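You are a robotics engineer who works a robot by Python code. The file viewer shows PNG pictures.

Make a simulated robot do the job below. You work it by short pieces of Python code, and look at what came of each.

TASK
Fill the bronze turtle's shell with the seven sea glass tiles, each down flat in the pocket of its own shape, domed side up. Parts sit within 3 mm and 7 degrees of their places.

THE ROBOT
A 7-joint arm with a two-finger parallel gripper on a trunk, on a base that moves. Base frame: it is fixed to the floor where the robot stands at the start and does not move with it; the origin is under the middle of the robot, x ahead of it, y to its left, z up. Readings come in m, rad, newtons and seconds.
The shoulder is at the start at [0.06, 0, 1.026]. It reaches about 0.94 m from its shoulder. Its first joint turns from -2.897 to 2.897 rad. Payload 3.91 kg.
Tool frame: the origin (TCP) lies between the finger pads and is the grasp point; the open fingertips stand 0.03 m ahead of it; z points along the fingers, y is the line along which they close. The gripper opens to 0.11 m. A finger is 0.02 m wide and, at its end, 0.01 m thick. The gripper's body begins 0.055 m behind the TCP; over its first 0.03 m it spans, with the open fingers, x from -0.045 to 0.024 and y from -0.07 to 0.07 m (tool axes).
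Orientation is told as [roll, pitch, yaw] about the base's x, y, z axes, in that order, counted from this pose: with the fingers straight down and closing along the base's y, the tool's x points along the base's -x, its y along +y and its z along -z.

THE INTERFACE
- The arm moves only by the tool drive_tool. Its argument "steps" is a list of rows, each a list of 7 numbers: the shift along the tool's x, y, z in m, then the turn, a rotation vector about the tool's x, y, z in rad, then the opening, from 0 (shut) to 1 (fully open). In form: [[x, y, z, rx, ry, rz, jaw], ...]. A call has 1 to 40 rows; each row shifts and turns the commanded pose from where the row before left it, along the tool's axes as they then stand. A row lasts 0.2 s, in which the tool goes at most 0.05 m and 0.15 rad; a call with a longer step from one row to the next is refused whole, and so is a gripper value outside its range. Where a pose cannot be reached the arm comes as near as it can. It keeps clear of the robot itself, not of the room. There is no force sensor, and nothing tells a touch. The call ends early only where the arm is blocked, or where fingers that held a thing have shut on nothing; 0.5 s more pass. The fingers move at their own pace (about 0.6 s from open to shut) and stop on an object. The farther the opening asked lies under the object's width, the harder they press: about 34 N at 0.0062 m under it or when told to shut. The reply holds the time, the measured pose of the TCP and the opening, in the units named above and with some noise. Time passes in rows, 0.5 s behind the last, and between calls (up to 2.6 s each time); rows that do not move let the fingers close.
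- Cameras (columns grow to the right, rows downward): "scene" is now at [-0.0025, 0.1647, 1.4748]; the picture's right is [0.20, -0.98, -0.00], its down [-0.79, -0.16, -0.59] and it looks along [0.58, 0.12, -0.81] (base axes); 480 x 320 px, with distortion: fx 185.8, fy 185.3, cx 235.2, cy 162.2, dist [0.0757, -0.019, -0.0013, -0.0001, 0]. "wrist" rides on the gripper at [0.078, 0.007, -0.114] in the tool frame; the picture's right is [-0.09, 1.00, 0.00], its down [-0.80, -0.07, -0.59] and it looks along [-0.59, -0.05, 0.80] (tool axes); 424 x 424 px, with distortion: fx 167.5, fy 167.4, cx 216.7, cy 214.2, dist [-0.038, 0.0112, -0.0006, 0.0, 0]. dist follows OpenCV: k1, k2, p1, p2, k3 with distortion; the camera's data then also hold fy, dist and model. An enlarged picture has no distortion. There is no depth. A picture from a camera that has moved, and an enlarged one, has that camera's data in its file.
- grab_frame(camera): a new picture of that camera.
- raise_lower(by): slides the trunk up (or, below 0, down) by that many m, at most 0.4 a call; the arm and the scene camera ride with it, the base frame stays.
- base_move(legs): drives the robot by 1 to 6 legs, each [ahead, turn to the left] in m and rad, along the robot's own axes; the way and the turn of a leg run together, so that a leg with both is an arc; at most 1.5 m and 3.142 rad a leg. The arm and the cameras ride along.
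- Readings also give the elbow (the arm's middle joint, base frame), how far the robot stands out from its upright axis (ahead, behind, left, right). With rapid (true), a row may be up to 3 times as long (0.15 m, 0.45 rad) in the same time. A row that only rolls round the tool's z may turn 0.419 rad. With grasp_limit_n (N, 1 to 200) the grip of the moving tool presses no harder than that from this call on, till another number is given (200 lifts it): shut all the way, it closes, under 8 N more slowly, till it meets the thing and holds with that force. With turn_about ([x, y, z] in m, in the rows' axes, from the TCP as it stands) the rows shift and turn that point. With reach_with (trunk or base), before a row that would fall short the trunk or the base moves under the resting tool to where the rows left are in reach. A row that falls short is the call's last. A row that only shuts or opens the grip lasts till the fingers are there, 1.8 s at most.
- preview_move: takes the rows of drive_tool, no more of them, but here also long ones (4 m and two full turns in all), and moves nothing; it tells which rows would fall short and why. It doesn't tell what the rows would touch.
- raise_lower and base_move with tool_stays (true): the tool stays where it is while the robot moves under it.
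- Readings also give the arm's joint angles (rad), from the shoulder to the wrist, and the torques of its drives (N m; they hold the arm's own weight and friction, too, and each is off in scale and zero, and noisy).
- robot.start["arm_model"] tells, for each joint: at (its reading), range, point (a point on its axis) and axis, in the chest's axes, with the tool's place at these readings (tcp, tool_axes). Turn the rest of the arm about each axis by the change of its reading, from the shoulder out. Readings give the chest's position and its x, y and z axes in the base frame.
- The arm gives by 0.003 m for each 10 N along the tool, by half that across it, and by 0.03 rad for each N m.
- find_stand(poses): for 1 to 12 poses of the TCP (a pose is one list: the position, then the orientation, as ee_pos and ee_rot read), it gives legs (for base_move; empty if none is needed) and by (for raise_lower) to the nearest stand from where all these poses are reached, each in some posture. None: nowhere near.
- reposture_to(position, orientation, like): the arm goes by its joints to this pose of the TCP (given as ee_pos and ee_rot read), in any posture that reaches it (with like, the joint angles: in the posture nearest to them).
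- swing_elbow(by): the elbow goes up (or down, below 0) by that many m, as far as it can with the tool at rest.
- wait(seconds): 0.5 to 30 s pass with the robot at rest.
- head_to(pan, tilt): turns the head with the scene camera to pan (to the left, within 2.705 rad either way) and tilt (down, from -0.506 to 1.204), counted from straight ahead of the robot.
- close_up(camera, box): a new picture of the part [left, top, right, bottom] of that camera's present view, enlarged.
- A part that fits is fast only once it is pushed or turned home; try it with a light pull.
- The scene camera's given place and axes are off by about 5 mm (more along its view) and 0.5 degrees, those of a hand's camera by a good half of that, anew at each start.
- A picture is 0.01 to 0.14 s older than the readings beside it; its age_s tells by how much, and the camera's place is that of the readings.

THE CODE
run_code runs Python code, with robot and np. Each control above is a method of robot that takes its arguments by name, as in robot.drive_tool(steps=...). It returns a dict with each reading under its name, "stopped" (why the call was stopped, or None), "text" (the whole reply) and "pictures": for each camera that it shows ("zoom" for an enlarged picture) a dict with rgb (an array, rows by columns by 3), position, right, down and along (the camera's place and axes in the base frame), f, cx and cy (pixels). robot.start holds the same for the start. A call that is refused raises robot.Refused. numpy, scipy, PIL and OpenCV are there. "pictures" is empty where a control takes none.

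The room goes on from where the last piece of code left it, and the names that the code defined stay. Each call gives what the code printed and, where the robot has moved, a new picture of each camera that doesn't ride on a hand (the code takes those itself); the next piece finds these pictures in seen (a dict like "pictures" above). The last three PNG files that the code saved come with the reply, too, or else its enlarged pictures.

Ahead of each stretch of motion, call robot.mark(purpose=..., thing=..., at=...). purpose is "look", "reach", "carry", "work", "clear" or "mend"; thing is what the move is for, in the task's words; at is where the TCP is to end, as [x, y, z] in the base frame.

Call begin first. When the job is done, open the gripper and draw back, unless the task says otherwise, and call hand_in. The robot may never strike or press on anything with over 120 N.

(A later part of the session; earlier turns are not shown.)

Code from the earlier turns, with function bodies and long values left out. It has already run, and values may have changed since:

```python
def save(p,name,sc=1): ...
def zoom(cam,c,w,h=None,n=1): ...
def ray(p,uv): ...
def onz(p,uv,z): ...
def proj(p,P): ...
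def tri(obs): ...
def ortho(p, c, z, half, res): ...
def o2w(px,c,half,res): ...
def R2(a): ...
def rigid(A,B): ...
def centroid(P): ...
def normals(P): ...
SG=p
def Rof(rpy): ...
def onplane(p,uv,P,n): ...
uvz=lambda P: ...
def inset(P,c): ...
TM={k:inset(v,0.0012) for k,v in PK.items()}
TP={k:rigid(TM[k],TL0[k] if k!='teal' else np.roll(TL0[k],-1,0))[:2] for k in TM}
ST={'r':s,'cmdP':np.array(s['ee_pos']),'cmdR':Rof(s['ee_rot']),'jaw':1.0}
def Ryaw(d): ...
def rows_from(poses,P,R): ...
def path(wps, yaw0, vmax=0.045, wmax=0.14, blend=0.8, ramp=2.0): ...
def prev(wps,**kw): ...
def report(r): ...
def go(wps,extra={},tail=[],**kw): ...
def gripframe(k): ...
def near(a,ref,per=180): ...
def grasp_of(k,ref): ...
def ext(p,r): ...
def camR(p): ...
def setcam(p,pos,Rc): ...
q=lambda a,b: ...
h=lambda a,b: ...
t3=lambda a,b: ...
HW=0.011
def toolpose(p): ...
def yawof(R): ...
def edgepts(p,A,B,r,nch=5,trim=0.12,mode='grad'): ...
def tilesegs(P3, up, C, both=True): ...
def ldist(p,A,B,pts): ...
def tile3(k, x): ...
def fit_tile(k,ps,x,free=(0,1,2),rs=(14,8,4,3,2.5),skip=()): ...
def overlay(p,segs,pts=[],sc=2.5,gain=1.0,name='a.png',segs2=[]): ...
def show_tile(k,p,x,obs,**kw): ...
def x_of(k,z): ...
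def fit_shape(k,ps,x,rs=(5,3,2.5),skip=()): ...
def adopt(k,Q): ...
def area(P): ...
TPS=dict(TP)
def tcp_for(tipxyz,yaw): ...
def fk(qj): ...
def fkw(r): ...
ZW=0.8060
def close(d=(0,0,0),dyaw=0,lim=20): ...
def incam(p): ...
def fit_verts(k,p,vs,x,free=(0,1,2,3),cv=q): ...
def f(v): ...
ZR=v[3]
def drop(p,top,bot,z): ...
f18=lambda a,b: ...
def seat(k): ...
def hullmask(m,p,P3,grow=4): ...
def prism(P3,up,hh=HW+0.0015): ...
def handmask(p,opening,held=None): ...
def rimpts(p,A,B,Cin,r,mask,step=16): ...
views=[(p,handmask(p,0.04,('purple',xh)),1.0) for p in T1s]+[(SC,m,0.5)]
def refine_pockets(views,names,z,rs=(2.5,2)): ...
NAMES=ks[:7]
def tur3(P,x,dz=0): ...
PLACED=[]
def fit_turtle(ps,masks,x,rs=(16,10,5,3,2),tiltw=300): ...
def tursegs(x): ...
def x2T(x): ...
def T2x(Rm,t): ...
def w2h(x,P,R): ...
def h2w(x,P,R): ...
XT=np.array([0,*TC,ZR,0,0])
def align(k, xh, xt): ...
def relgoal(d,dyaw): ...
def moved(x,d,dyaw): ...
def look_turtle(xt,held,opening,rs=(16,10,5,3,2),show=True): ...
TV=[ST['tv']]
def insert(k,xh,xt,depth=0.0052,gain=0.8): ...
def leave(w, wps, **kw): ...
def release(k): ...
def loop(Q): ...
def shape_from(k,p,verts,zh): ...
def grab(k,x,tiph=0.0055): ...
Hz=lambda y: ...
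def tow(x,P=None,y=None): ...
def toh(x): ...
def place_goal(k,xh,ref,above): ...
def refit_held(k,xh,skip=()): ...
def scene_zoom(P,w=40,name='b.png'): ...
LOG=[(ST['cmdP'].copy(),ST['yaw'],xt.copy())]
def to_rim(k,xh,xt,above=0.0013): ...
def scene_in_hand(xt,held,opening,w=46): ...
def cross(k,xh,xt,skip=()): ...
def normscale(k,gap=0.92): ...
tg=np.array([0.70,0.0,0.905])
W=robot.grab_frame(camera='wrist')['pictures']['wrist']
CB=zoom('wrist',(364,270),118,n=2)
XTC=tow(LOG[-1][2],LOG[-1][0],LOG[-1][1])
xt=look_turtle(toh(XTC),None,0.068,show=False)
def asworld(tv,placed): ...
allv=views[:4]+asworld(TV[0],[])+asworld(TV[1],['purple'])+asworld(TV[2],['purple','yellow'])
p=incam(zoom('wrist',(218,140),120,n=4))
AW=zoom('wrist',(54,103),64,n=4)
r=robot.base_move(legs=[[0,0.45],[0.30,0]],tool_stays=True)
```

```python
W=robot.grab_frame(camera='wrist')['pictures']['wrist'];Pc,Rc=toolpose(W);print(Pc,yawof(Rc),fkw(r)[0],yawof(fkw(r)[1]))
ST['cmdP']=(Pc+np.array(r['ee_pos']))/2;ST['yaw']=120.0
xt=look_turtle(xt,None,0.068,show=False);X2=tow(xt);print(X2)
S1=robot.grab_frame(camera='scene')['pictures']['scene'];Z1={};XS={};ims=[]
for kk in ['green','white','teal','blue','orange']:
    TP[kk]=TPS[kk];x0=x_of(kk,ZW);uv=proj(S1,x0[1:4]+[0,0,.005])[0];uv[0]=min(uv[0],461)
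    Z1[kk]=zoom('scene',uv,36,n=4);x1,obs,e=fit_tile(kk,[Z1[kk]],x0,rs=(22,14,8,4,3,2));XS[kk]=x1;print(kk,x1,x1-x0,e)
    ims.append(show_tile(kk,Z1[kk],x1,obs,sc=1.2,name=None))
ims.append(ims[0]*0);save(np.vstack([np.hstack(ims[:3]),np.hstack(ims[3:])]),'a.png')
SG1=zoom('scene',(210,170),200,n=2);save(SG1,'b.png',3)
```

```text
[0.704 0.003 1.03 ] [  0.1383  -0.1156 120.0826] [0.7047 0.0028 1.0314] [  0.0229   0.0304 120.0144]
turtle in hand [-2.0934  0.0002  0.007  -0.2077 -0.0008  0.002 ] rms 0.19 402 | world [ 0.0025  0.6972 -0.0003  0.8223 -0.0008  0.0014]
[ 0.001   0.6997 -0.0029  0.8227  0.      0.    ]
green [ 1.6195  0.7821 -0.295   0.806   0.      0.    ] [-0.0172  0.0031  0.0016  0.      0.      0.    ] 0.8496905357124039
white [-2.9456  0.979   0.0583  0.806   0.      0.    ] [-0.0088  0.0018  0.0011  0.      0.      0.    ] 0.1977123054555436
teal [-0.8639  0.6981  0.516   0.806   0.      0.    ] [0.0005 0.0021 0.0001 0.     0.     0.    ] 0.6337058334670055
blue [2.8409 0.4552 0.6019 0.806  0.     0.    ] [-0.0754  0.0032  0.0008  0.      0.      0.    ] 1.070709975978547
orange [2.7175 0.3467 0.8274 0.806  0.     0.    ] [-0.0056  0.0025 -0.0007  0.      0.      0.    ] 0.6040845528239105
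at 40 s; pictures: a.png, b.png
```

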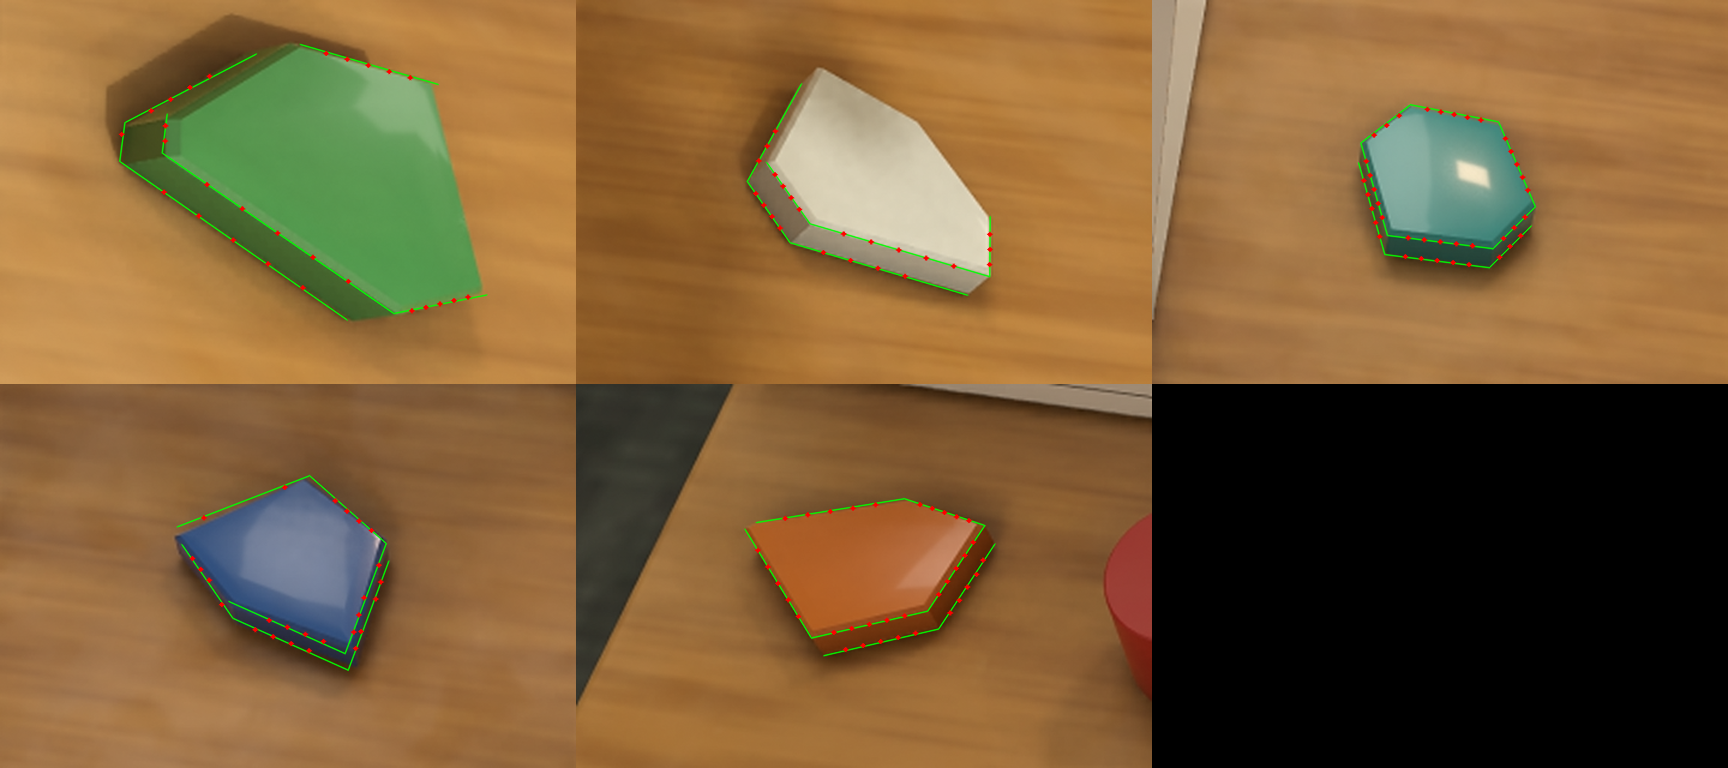

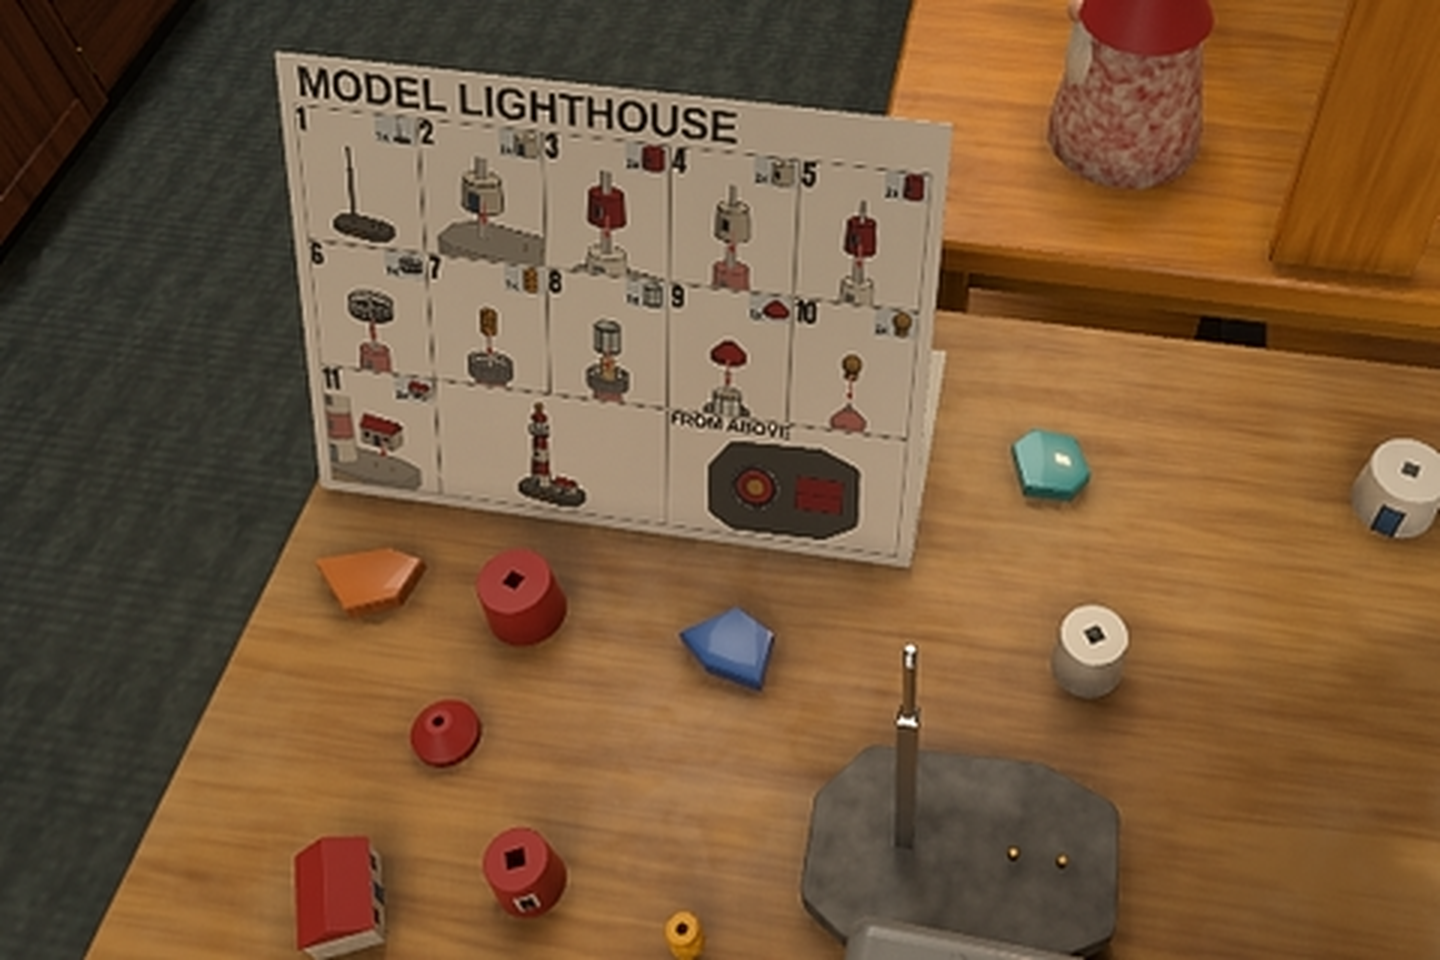

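```python
OB={}
for nm,a0,a1 in [('TL',(152,143),(275,53)),('TR',(1003,18),(951,125)),('BL',(432,680),(322,486)),('BR',(1150,537),(909,563)),('rod',(1126,402),(910,648)),('white cyl',(1347,507),(1094,635)),('red cyl',(706,666),(513,579))]:
    X,e=tri([(SG,t3(*a0)),(SG1,t3(*a1))]);OB[nm]=X;print(nm,X,e,uvz(X))
def hover_goal(k,ref,hh=0.045):
    x=XS[k];c,a,w=gripframe(k);g=R2(x[0])@(c-centroid(TM[k]))+x[1:3];y=near(a+np.degrees(x[0]),ref)
    return np.array([*g,ZW+0.0255+hh]),y,(w+0.02)/0.11
XS['blue']=x_of('blue',ZW)+[0,.0025,0,0,0,0]
XTC=np.array([0.001,0.700,-0.0025,0.8215,0,0])
k='green';P,y,j=hover_goal(k,-35);print(P,y,j)
wps=[(P+[0,0,0.03],y+2,j),(P,y,j)]
assert 'every row is in reach' in prev(wps)['text']
robot.mark(purpose='reach',thing='green sea glass tile',at=(P-[0,0,.04]).tolist())
r=go(wps)
A1=zoom('wrist',(218,188),110,n=4);save(A1,'a.png',2.5);print(toolpose(A1)[0])
```

```text
TL [0.5097 0.9933 1.0634] [0.0007, 0.0007] [0.5169 0.6358 0.2581]
TR [0.7059 0.6197 1.0655] [0.0008, 0.0008] [0.5139 0.2138 0.2602]
BL [0.3765 0.9194 0.8067] [0.0009, 0.0009] [0.3646 0.6333 0.0014]
BR [0.586  0.5567 0.7871] [0.0003, 0.0003] [ 0.3784  0.2147 -0.0182]
rod [0.419  0.4354 1.0667] [0.0, 0.0] [0.1739 0.1865 0.2614]
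white cyl [0.5884 0.4153 0.8407] [0.0004, 0.0004] [0.3139 0.0889 0.0354]
red cyl [0.3969 0.7361 0.8402] [0.0007, 0.0007] [0.2962 0.4621 0.0349]
[ 0.7764 -0.2941  0.8765] -38.54126027431414 0.6315326227464146
22 rows
every row is in reach
t 44.9 stopped None pos [0.7755, -0.2957, 0.877] rot [  0.06   0.   -38.39] open 0.0681 | err mm [-0.9 -1.6  0.5]
  q [-1.496, -1.248, -2.356, 1.229, -0.908, 1.016, 0.375] tau [-0.65, 24.66, 6.24, -4.83, 0.16, 0.12, 0.08] elbow [0.4883, -0.175, 1.2456] chest [0.2731, 0.1309, 1.1497]
[ 0.7744 -0.2971  0.8754]
at 45 s; pictures: scene, a.png
```

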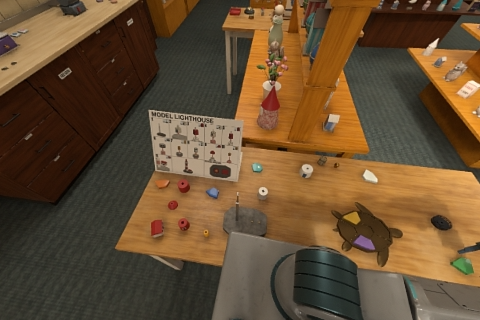

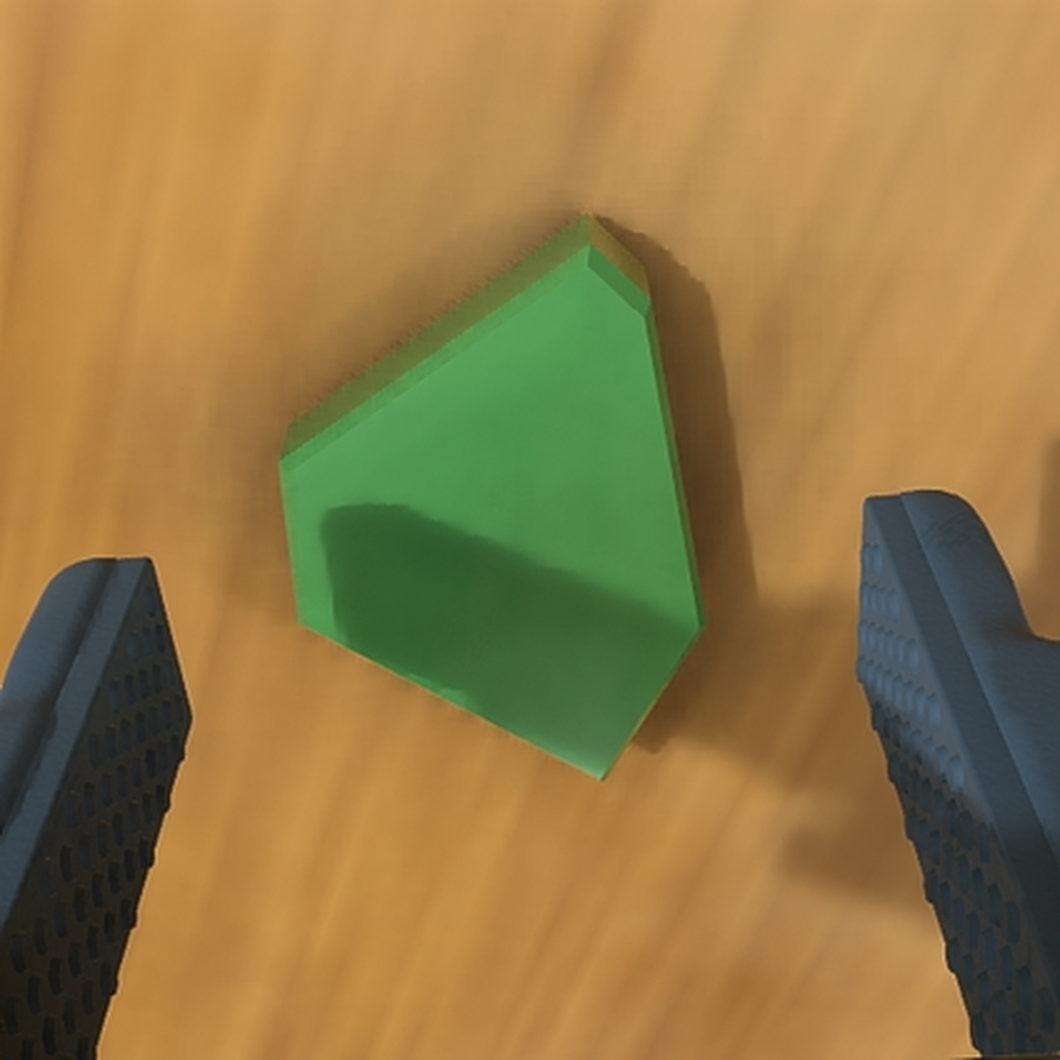

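```python
def measure(k,p,verts):
    x=shape_from(k,p,verts,ZW-ST['cmdP'][2]);normscale(k)
    x2,e=fit_verts(k,incam(p),[(i,HW,u) for i,u in enumerate(verts)],x);print(x2,'table at',x2[3]+ST['cmdP'][2]);return x2
x=measure(k,A1,[(604,780),(299,622),(278,462),(590,245),(651,300),(706,627)])
assert 0.805<x[3]+ST['cmdP'][2]<0.8095
xh=grab(k,x,tiph=0.0052)
```

```text
green vs old 0.69 size 0.04908077849833661 0.04848070194596319 gaps [[1.0, 0.9], [0.9, 0.7], [0.9, 0.9], [1.0, 0.9], [0.9, 1.1], [0.7, 0.8]]
gap 0.91 scale 0.9995
[ 2.3172  0.0129 -0.001  -0.0704  0.      0.    ] table at 0.806091798890682
move [ 0.005  -0.0045 -0.0397] 1.9658197197846903 width 0.049528883672172286
t 46.9 stopped None pos [0.7756, -0.3005, 0.8383] rot [  0.23   0.06 -36.67] open 0.0493 | err mm [-1.9  0.2  1.5]
  q [-1.513, -1.328, -2.372, 1.166, -0.935, 0.993, 0.328] tau [-0.41, 24.97, 6.22, -4.75, 0.09, 0.03, 0.07] elbow [0.4949, -0.1808, 1.2152] chest [0.273, 0.1308, 1.1497]
pred [ 2.2829  0.008   0.0032 -0.0307  0.      0.    ] fit [ 2.2825  0.0077  0.0029 -0.0316  0.      0.    ] 0.3585576018886214
at 47 s; pictures: scene, a.png
```

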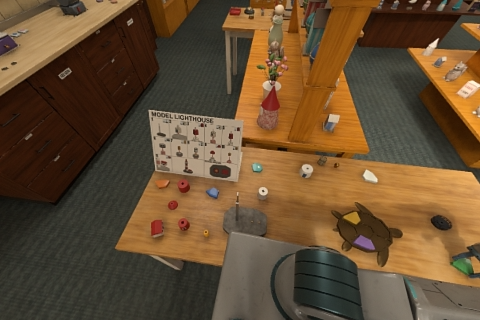

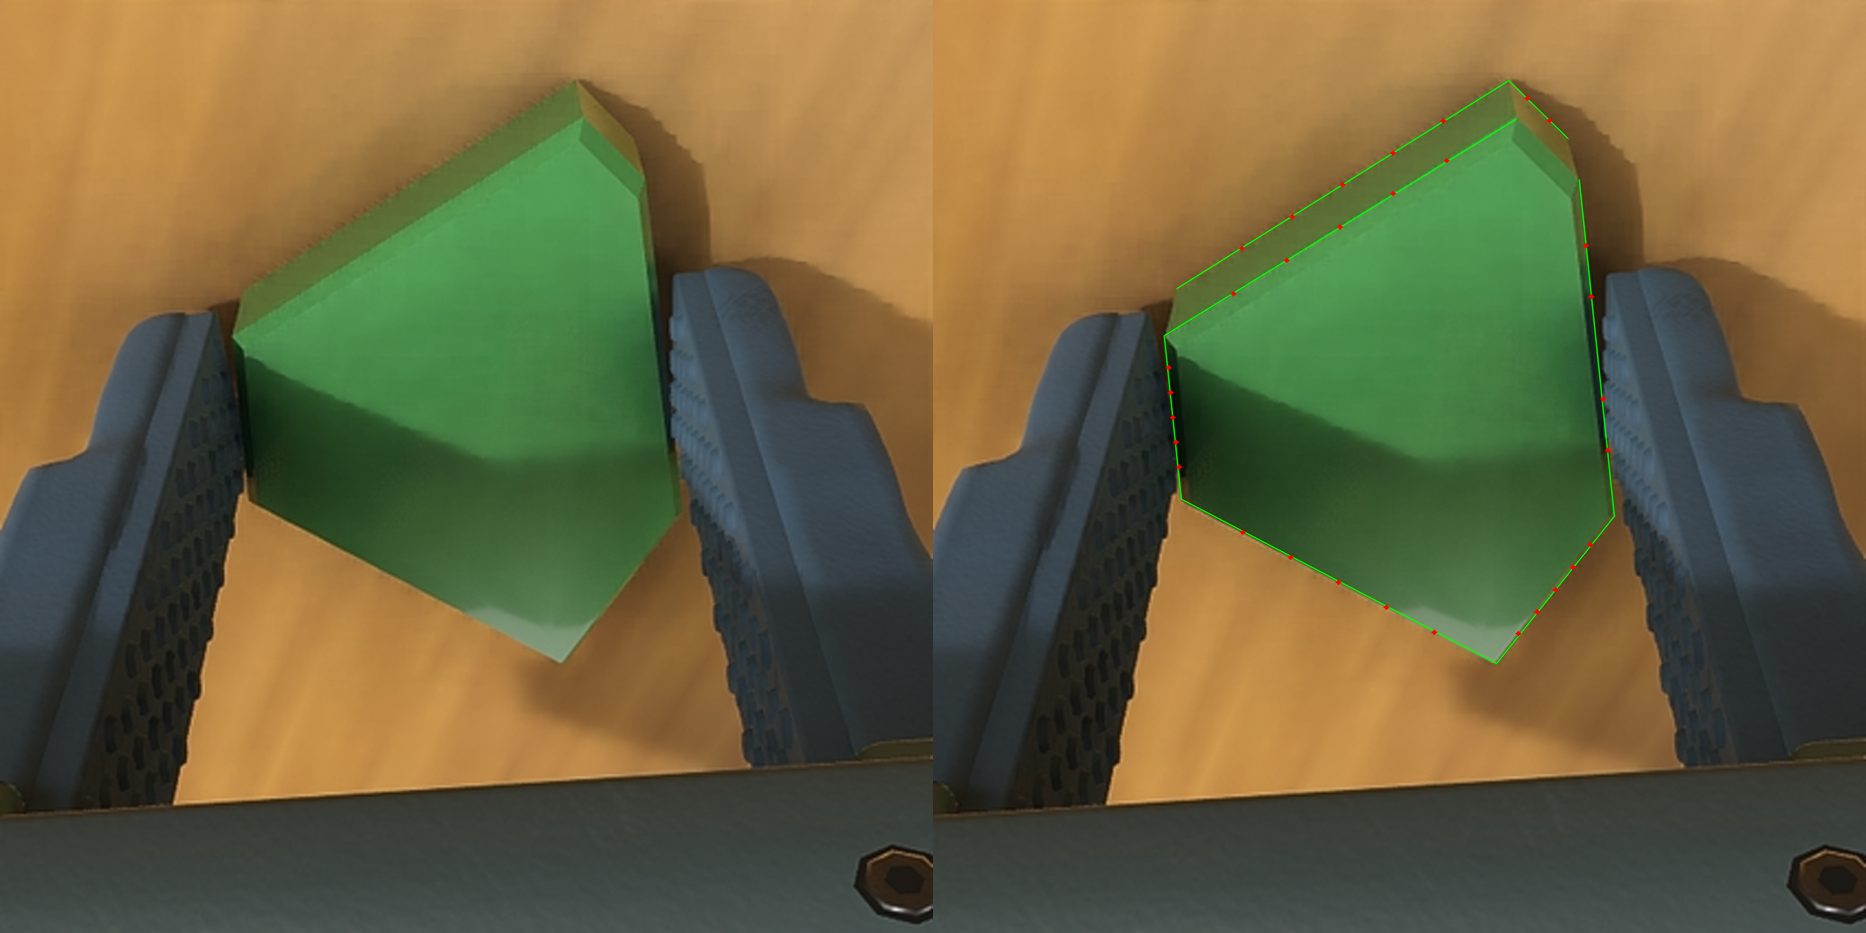

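```python
def carry(k,xh,ref,via=[],lift=0.06,above=0.007):
    P,y=place_goal(k,xh,ref,above);print(P,y)
    wps=[(ST['cmdP']+[0,0,lift],ST['yaw'],0)]+[(np.array(p,float),a,0) for p,a in via]+[(P+[0,0,0.04],y,0),(P,y,0)]
    assert 'every row is in reach' in prev(wps,blend=0.5)['text']
    robot.mark(purpose='carry',thing=k+' sea glass tile',at=(P-[0,0,above+0.004]).tolist())
    r=go(wps,blend=0.5)
    xh=refit_held(k,xh)
    xt=look_turtle(toh(XTC),(k,xh),r['opening'],rs=(22,16,10,5,3,2));print('align',align(k,xh,xt),tow(xt));scene_zoom(P-[0,0,.035],50)
    LOG.append((ST['cmdP'].copy(),ST['yaw'],xt.copy()))
    return xh,xt
xh,xt=carry(k,xh,-130)
```

```text
[ 0.7426 -0.0396  0.8601] -130.95075781366504
16 rows
every row is in reach
t 50.5 stopped None pos [0.743, -0.0407, 0.8605] rot [  -0.11    0.   -130.75] open 0.0493 | err mm [ 0.4 -1.1  0.4]
  q [-1.632, -1.04, -2.356, 1.963, -1.203, 0.712, 2.791] tau [-0.05, 20.07, 6.05, -2.44, 0.01, 0.06, 0.14] elbow [0.5168, -0.1268, 1.323] chest [0.2735, 0.1316, 1.1526]
held [ 2.2819  0.0077  0.0029 -0.0317  0.      0.    ] change mm [ 0.02 -0.01 -0.1 ] rms 0.44
turtle in hand [ 2.2833  0.002  -0.0572 -0.0388  0.0034 -0.0023] rms 0.39 218 | world [ 0.0019  0.6972 -0.0045  0.8209 -0.0028  0.0002]
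align (array([-0.0007, -0.0009, -0.0069]), np.float64(-0.14947800572244244)) [-0.0022  0.6999 -0.0012  0.8213  0.      0.    ]
at 51 s; pictures: scene, a.png, b.png
```

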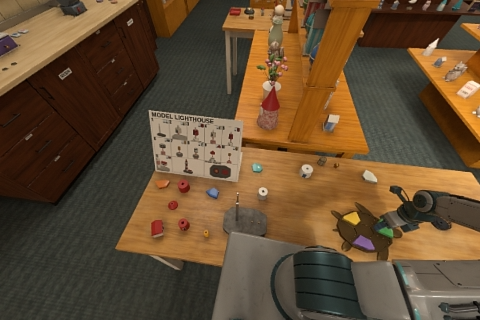

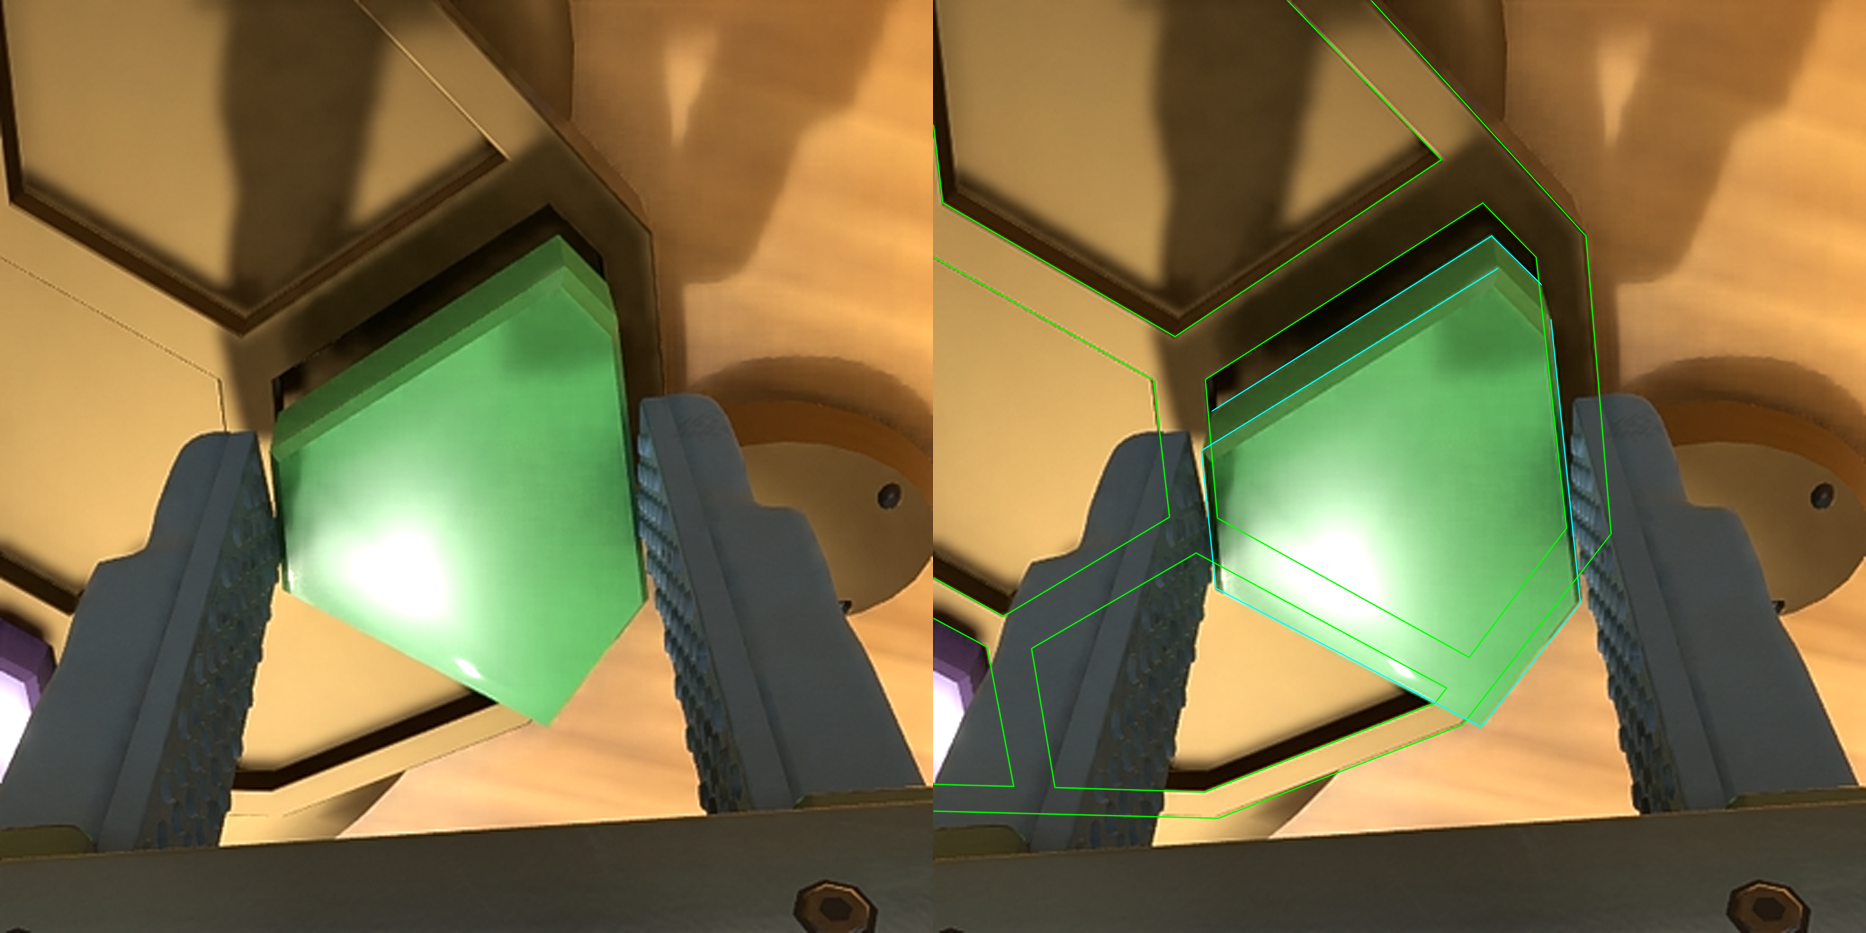

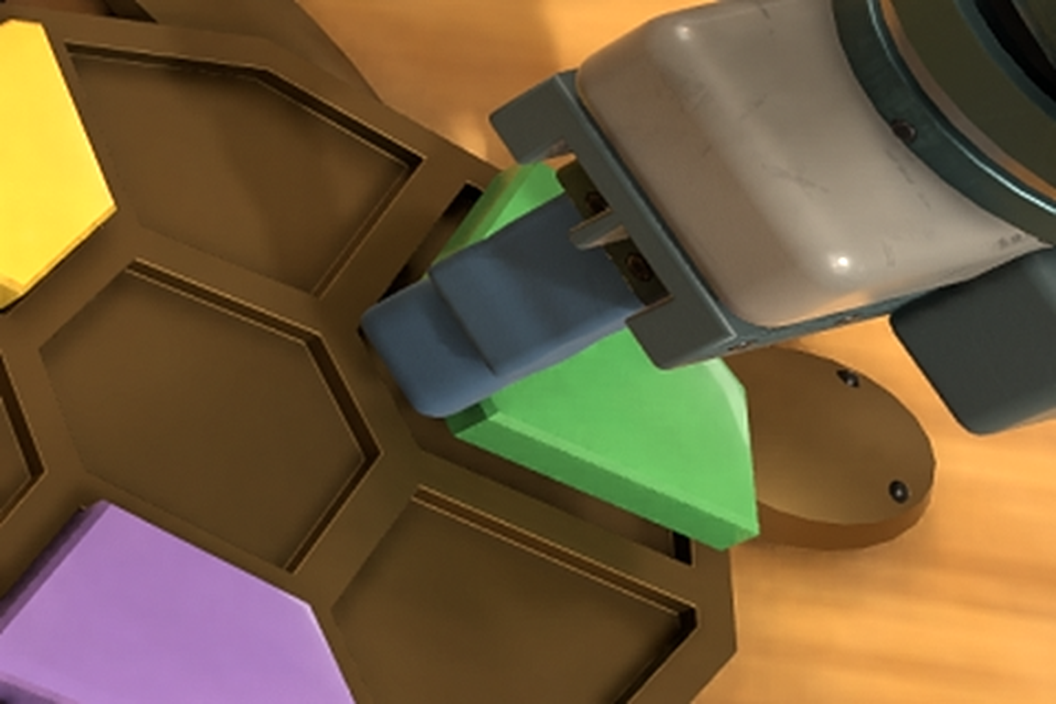

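```python
def insert(k,xh,xt,depth=0.0048,gain=1.0):
    d,dy=align(k,xh,xt);d[:2]*=gain;dy*=gain
    zs=[min(0,d[2]+0.0045),min(0,d[2]+0.0015),d[2]-depth*0.4,d[2]-depth];ps=[]
    for z in zs:
        P,y=relgoal([*d[:2],z],dy);ps.append((P,Ryaw(y),0))
    r=robot.drive_tool(steps=rows_from(ps,ST['cmdP'],ST['cmdR']));ST.update(r=r,cmdP=P,cmdR=Ryaw(y),yaw=y);report(r)
    xt=look_turtle(moved(xt,[*d[:2],zs[-1]+0.001],dy),(k,xh),r['opening']);print('align',align(k,xh,xt));scene_zoom(P-[0,0,.03],50)
    return xt
xt=insert(k,xh,xt)
```

```text
t 51.6 stopped None pos [0.7412, -0.0393, 0.8487] rot [  -0.06    0.   -131.15] open 0.0493 | err mm [-1.2 -0.8  0.3]
  q [-1.648, -1.058, -2.377, 1.962, -1.227, 0.695, 2.819] tau [-0.59, 19.4, 6.4, -2.68, 0.16, 0.12, 0.09] elbow [0.5202, -0.1278, 1.3177] chest [0.2735, 0.1315, 1.1526]
turtle in hand [ 2.2915  0.0031 -0.0557 -0.0279  0.0021 -0.0029] rms 0.35 314 | world [ 0.0012  0.6961 -0.0044  0.8206 -0.0038  0.0032]
align (array([-0.0001,  0.0006,  0.0039]), np.float64(0.31968498458367745))
at 52 s; pictures: scene, a.png, b.png
```

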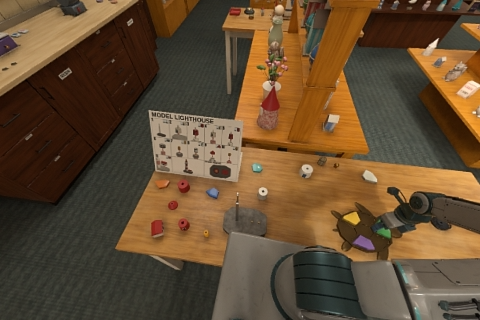

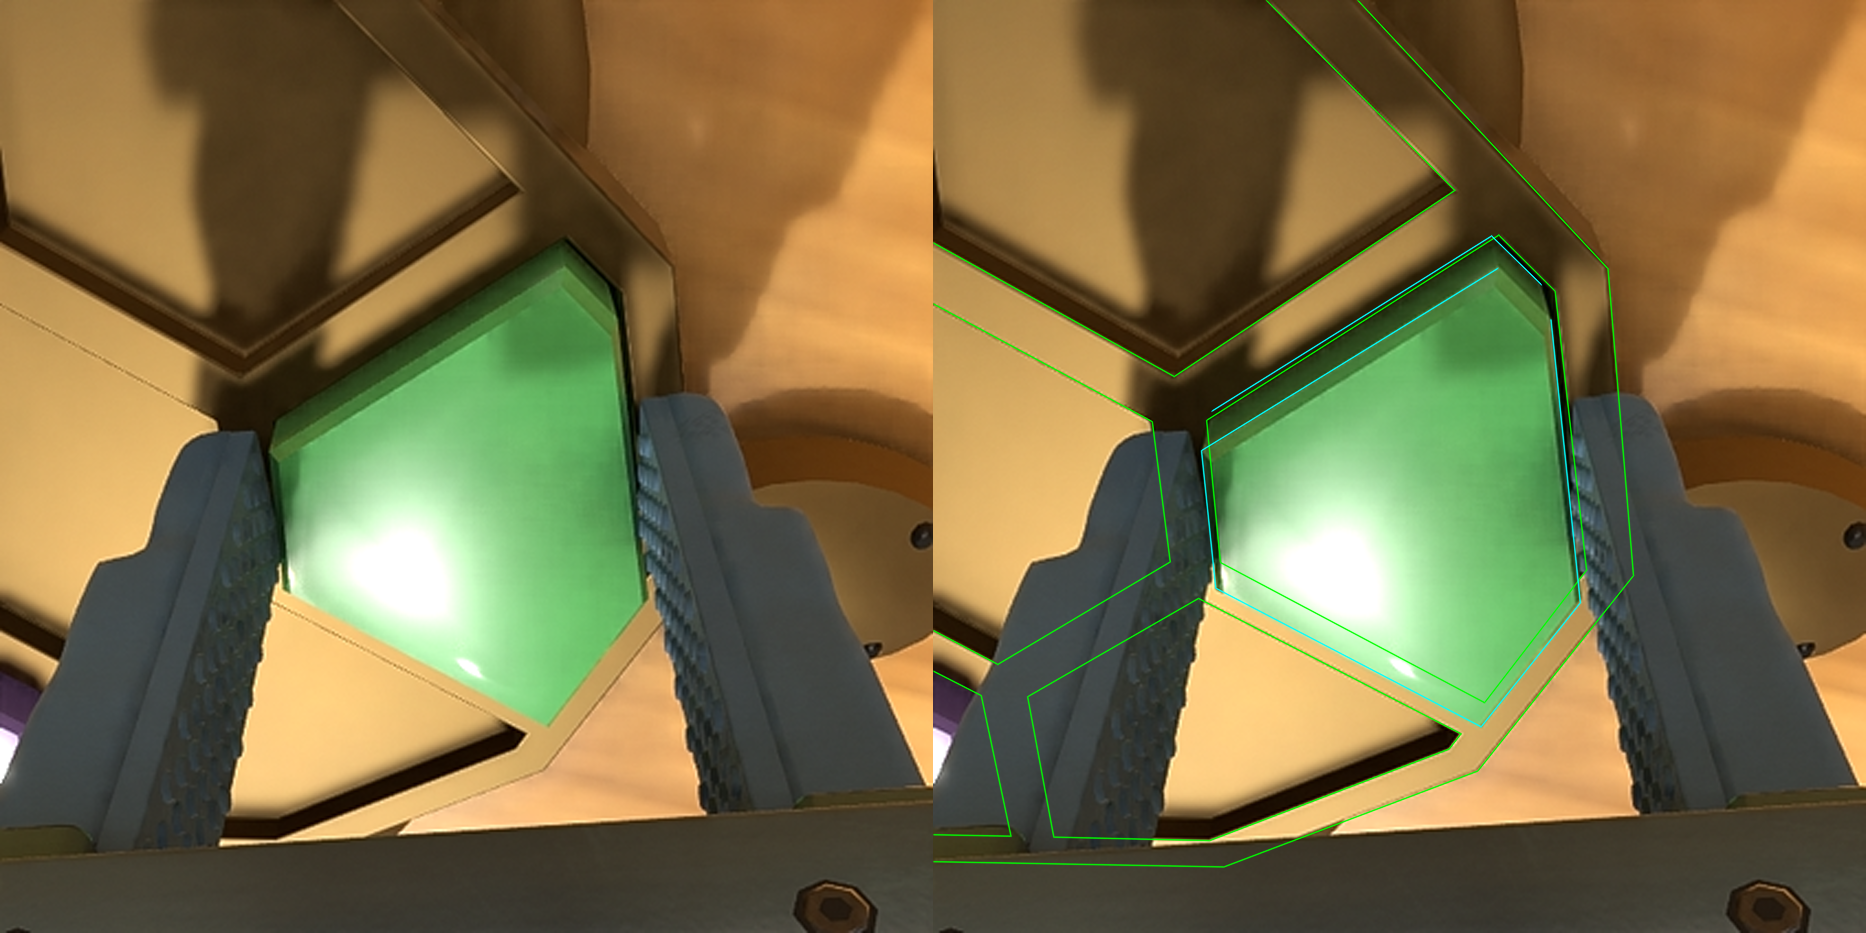

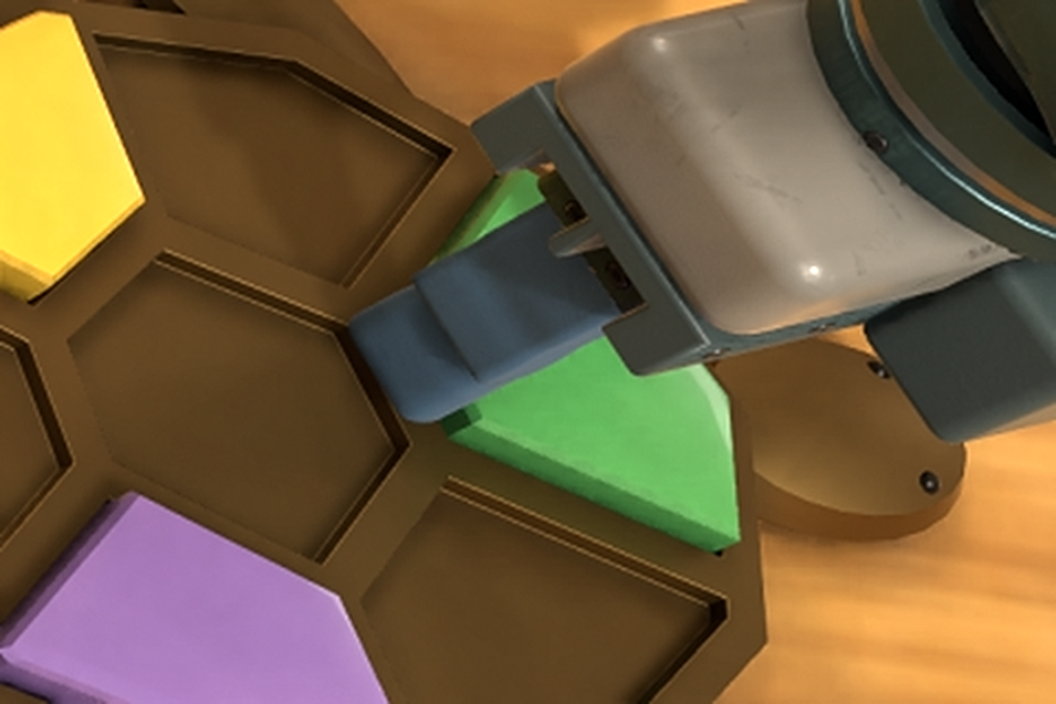

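```python
r=release('green');PLACED.append('green')
k='white';P,y,j=hover_goal(k,-131);print(P,y,j)
wps=[(ST['cmdP']+[0,0,0.05],ST['yaw'],ST['jaw']),(P+[0,0,0.02],y,j),(P,y,j)]
assert 'every row is in reach' in prev(wps,blend=0.5)['text']
robot.mark(purpose='reach',thing='white sea glass tile',at=(P-[0,0,.04]).tolist())
r=go(wps,blend=0.5)
A1=zoom('wrist',(218,188),110,n=4);save(A1,'a.png',2.5);print(toolpose(A1)[0]);scene_zoom(XTC[1:4],90);
```

```text
t 52.2 stopped None pos [0.7416, -0.0392, 0.8487] rot [  -0.06    0.   -131.15] open 0.0591 | err mm [-0.8 -0.7  0.3]
  q [-1.648, -1.059, -2.377, 1.958, -1.225, 0.696, 2.819] tau [-0.26, 19.77, 6.09, -2.6, 0.08, 0.03, 0.14] elbow [0.522, -0.1279, 1.312] chest [0.2734, 0.1315, 1.1526]
[0.9768 0.0602 0.8765] -131.25300560175384 0.6758223676552028
9 rows
every row is in reach
t 54.6 stopped None pos [0.9751, 0.0621, 0.8749] rot [  -0.17   -0.29 -131.21] open 0.074 | err mm [-1.7  1.9 -1.6]
  q [-2.143, -1.328, -2.264, 1.114, -0.991, 1.108, 2.625] tau [0.08, 25.84, 6.28, -4.19, 0.0, -0.05, 0.15] elbow [0.6651, -0.0129, 1.2248] chest [0.2733, 0.1315, 1.1526]
[0.9754 0.0621 0.876 ]
at 55 s; pictures: scene, a.png, b.png
```

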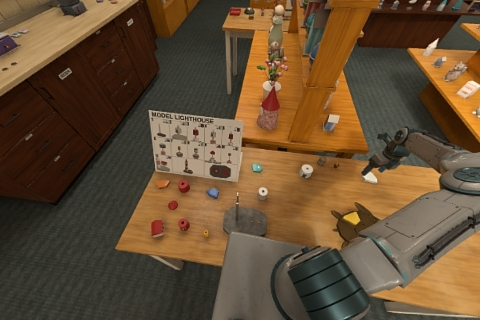

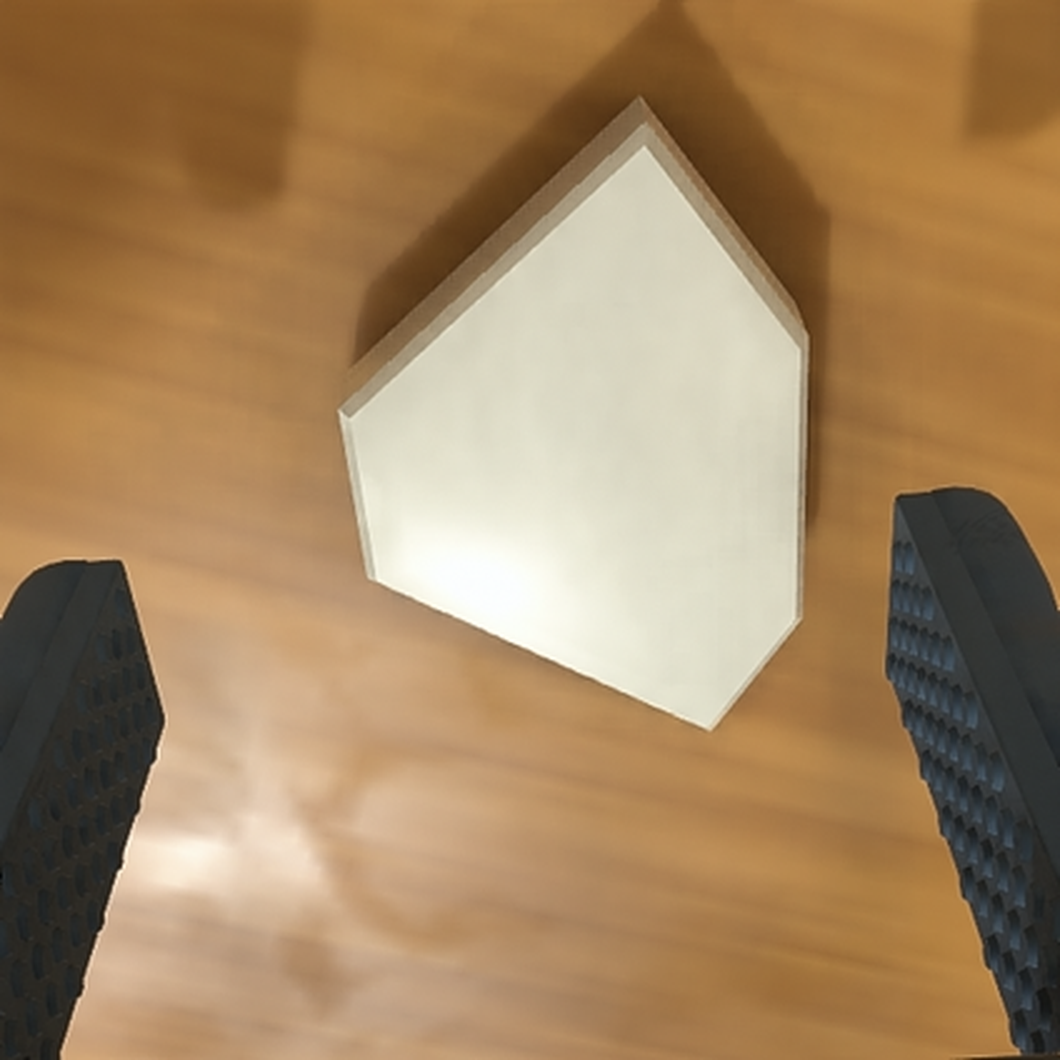

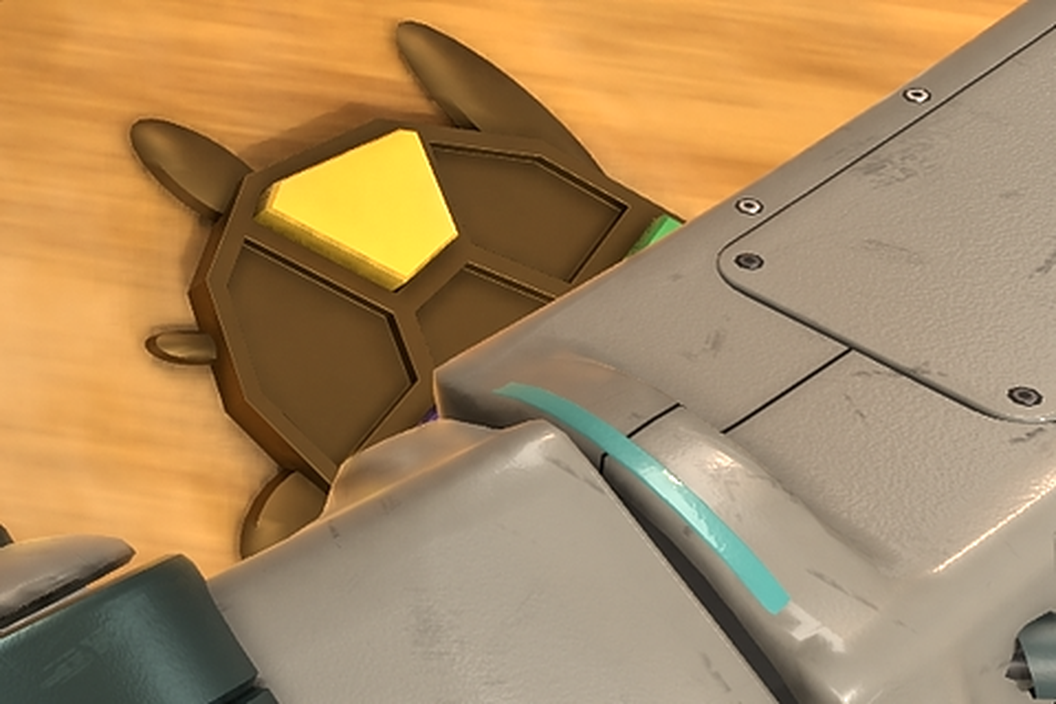

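```python
x=measure(k,A1,[(645,121),(809,334),(802,618),(711,731),(368,577),(338,411)])
assert 0.805<x[3]+ST['cmdP'][2]<0.8095
xh=grab(k,x,tiph=0.0050)
```

```text
white vs old 1.01 size 0.053000649147734814 0.0524856223191124 gaps [[0.9, 0.6], [0.8, 0.9], [0.7, 0.8], [0.7, 0.9], [0.9, 0.6], [0.9, 0.7]]
gap 0.8 scale 0.9955
[-0.6473  0.0044  0.0104 -0.0697  0.      0.    ] table at 0.8067796321533902
move [ 0.0015  0.0072 -0.0392] 0.34282835699374914 width 0.0535667129834248
t 56.6 stopped None pos [0.9806, 0.0551, 0.8363] rot [  -0.06   -0.23 -130.98] open 0.0531 | err mm [-0.6  0.8 -1. ]
  q [-2.166, -1.407, -2.285, 1.037, -1.011, 1.084, 2.588] tau [0.21, 25.57, 6.11, -4.55, 0.03, 0.09, 0.13] elbow [0.6672, -0.0073, 1.1915] chest [0.2734, 0.1316, 1.1526]
pred [-0.6533  0.003   0.0032 -0.0305  0.      0.    ] fit [-0.6524  0.0032  0.0029 -0.0312  0.      0.    ] 0.31485888767278897
at 57 s; pictures: scene, a.png
```

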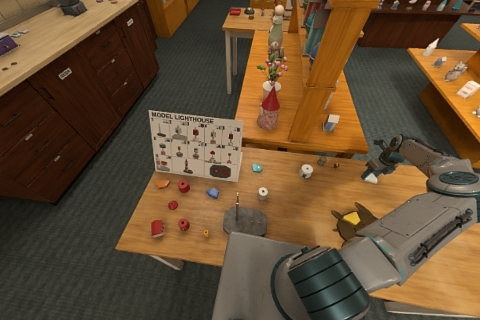

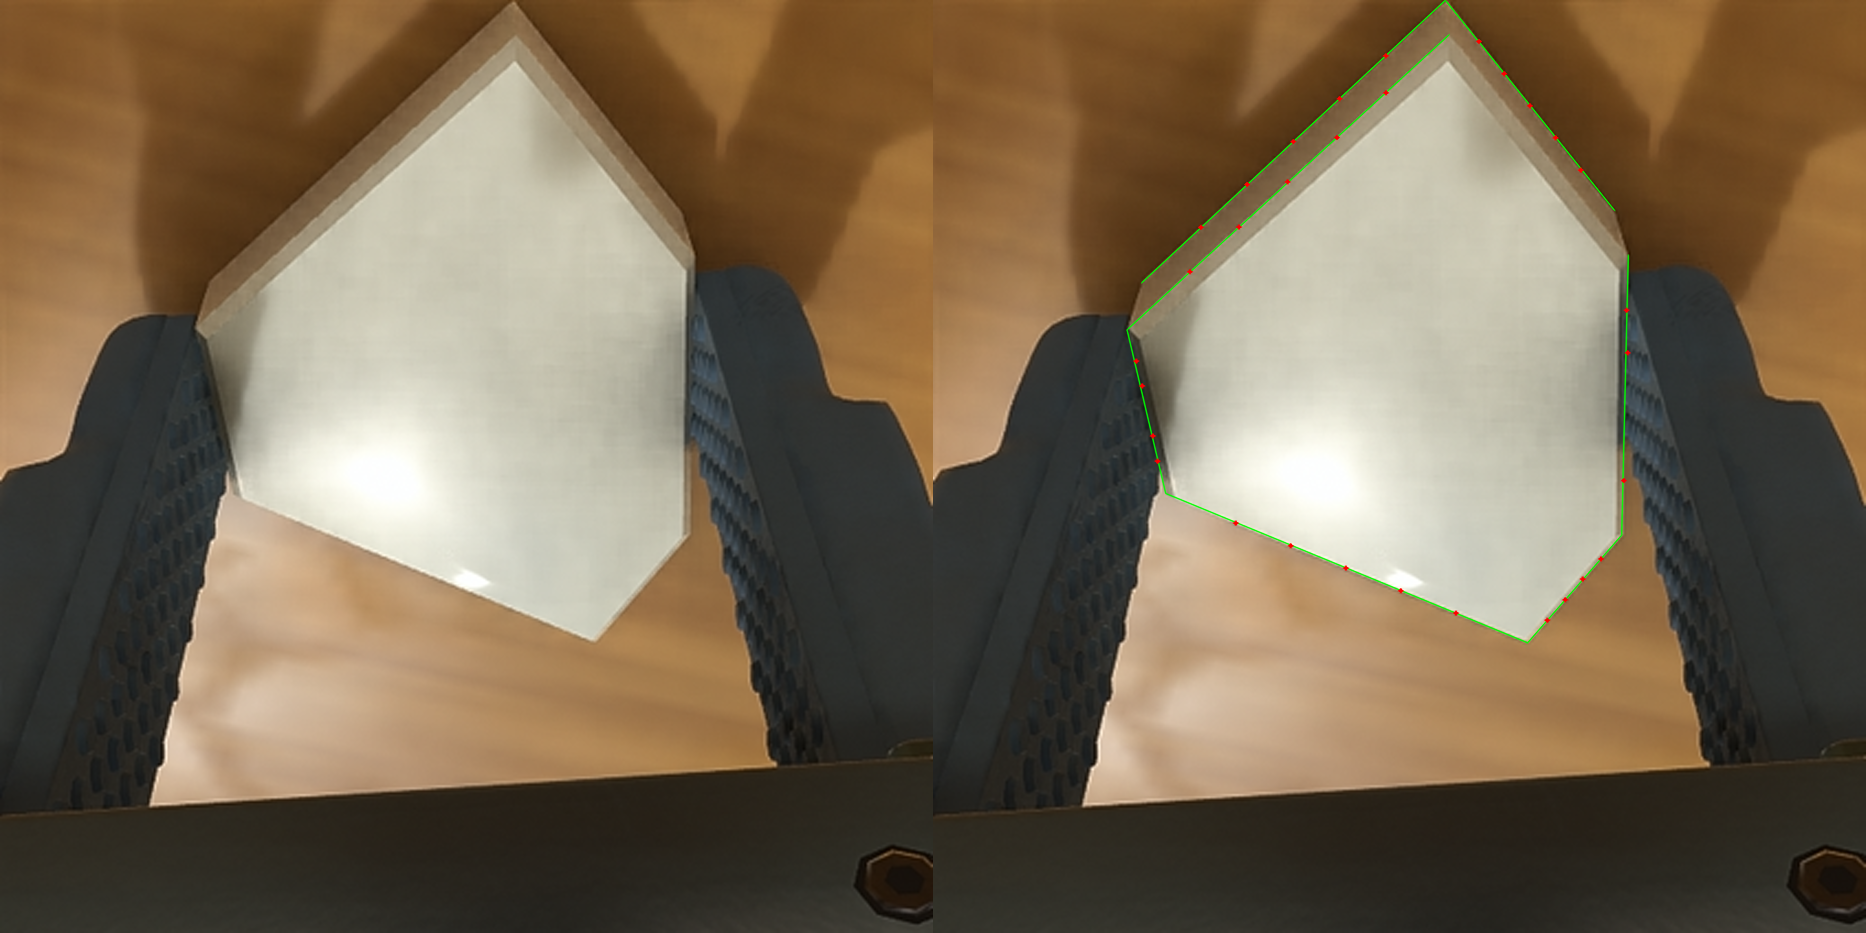

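```python
XTC=np.array([0.001,0.6995,-0.0018,0.8213,0,0])
xh,xt=carry(k,xh,37)
```

```text
[0.6583 0.0529 0.8595] 37.7081962309135
25 rows
every row is in reach
t 62.1 stopped None pos [0.6573, 0.0536, 0.8603] rot [ 0.34  0.11 37.47] open 0.053 | err mm [-1.   0.7  0.8]
  q [-1.484, -1.18, -2.108, 2.332, -1.628, 0.92, 0.379] tau [-0.69, 15.9, 6.94, -0.52, 0.02, 0.04, 0.16] elbow [0.4838, -0.1696, 1.2772] chest [0.2733, 0.1316, 1.1524]
held [-0.6524  0.0032  0.0029 -0.0312  0.      0.    ] change mm [ 0.02  0.05 -0.08] rms 0.35
turtle in hand [-0.6529  0.0017 -0.0689 -0.0378 -0.0014 -0.0002] rms 0.47 208 | world [ 0.0008  0.7004 -0.0003  0.8215  0.0028  0.0022]
align (array([-0.0008, -0.0007, -0.0067]), np.float64(0.24097556810220996)) [ 0.0052  0.6995 -0.0026  0.8216  0.      0.    ]
at 62 s; pictures: scene, a.png, b.png
```

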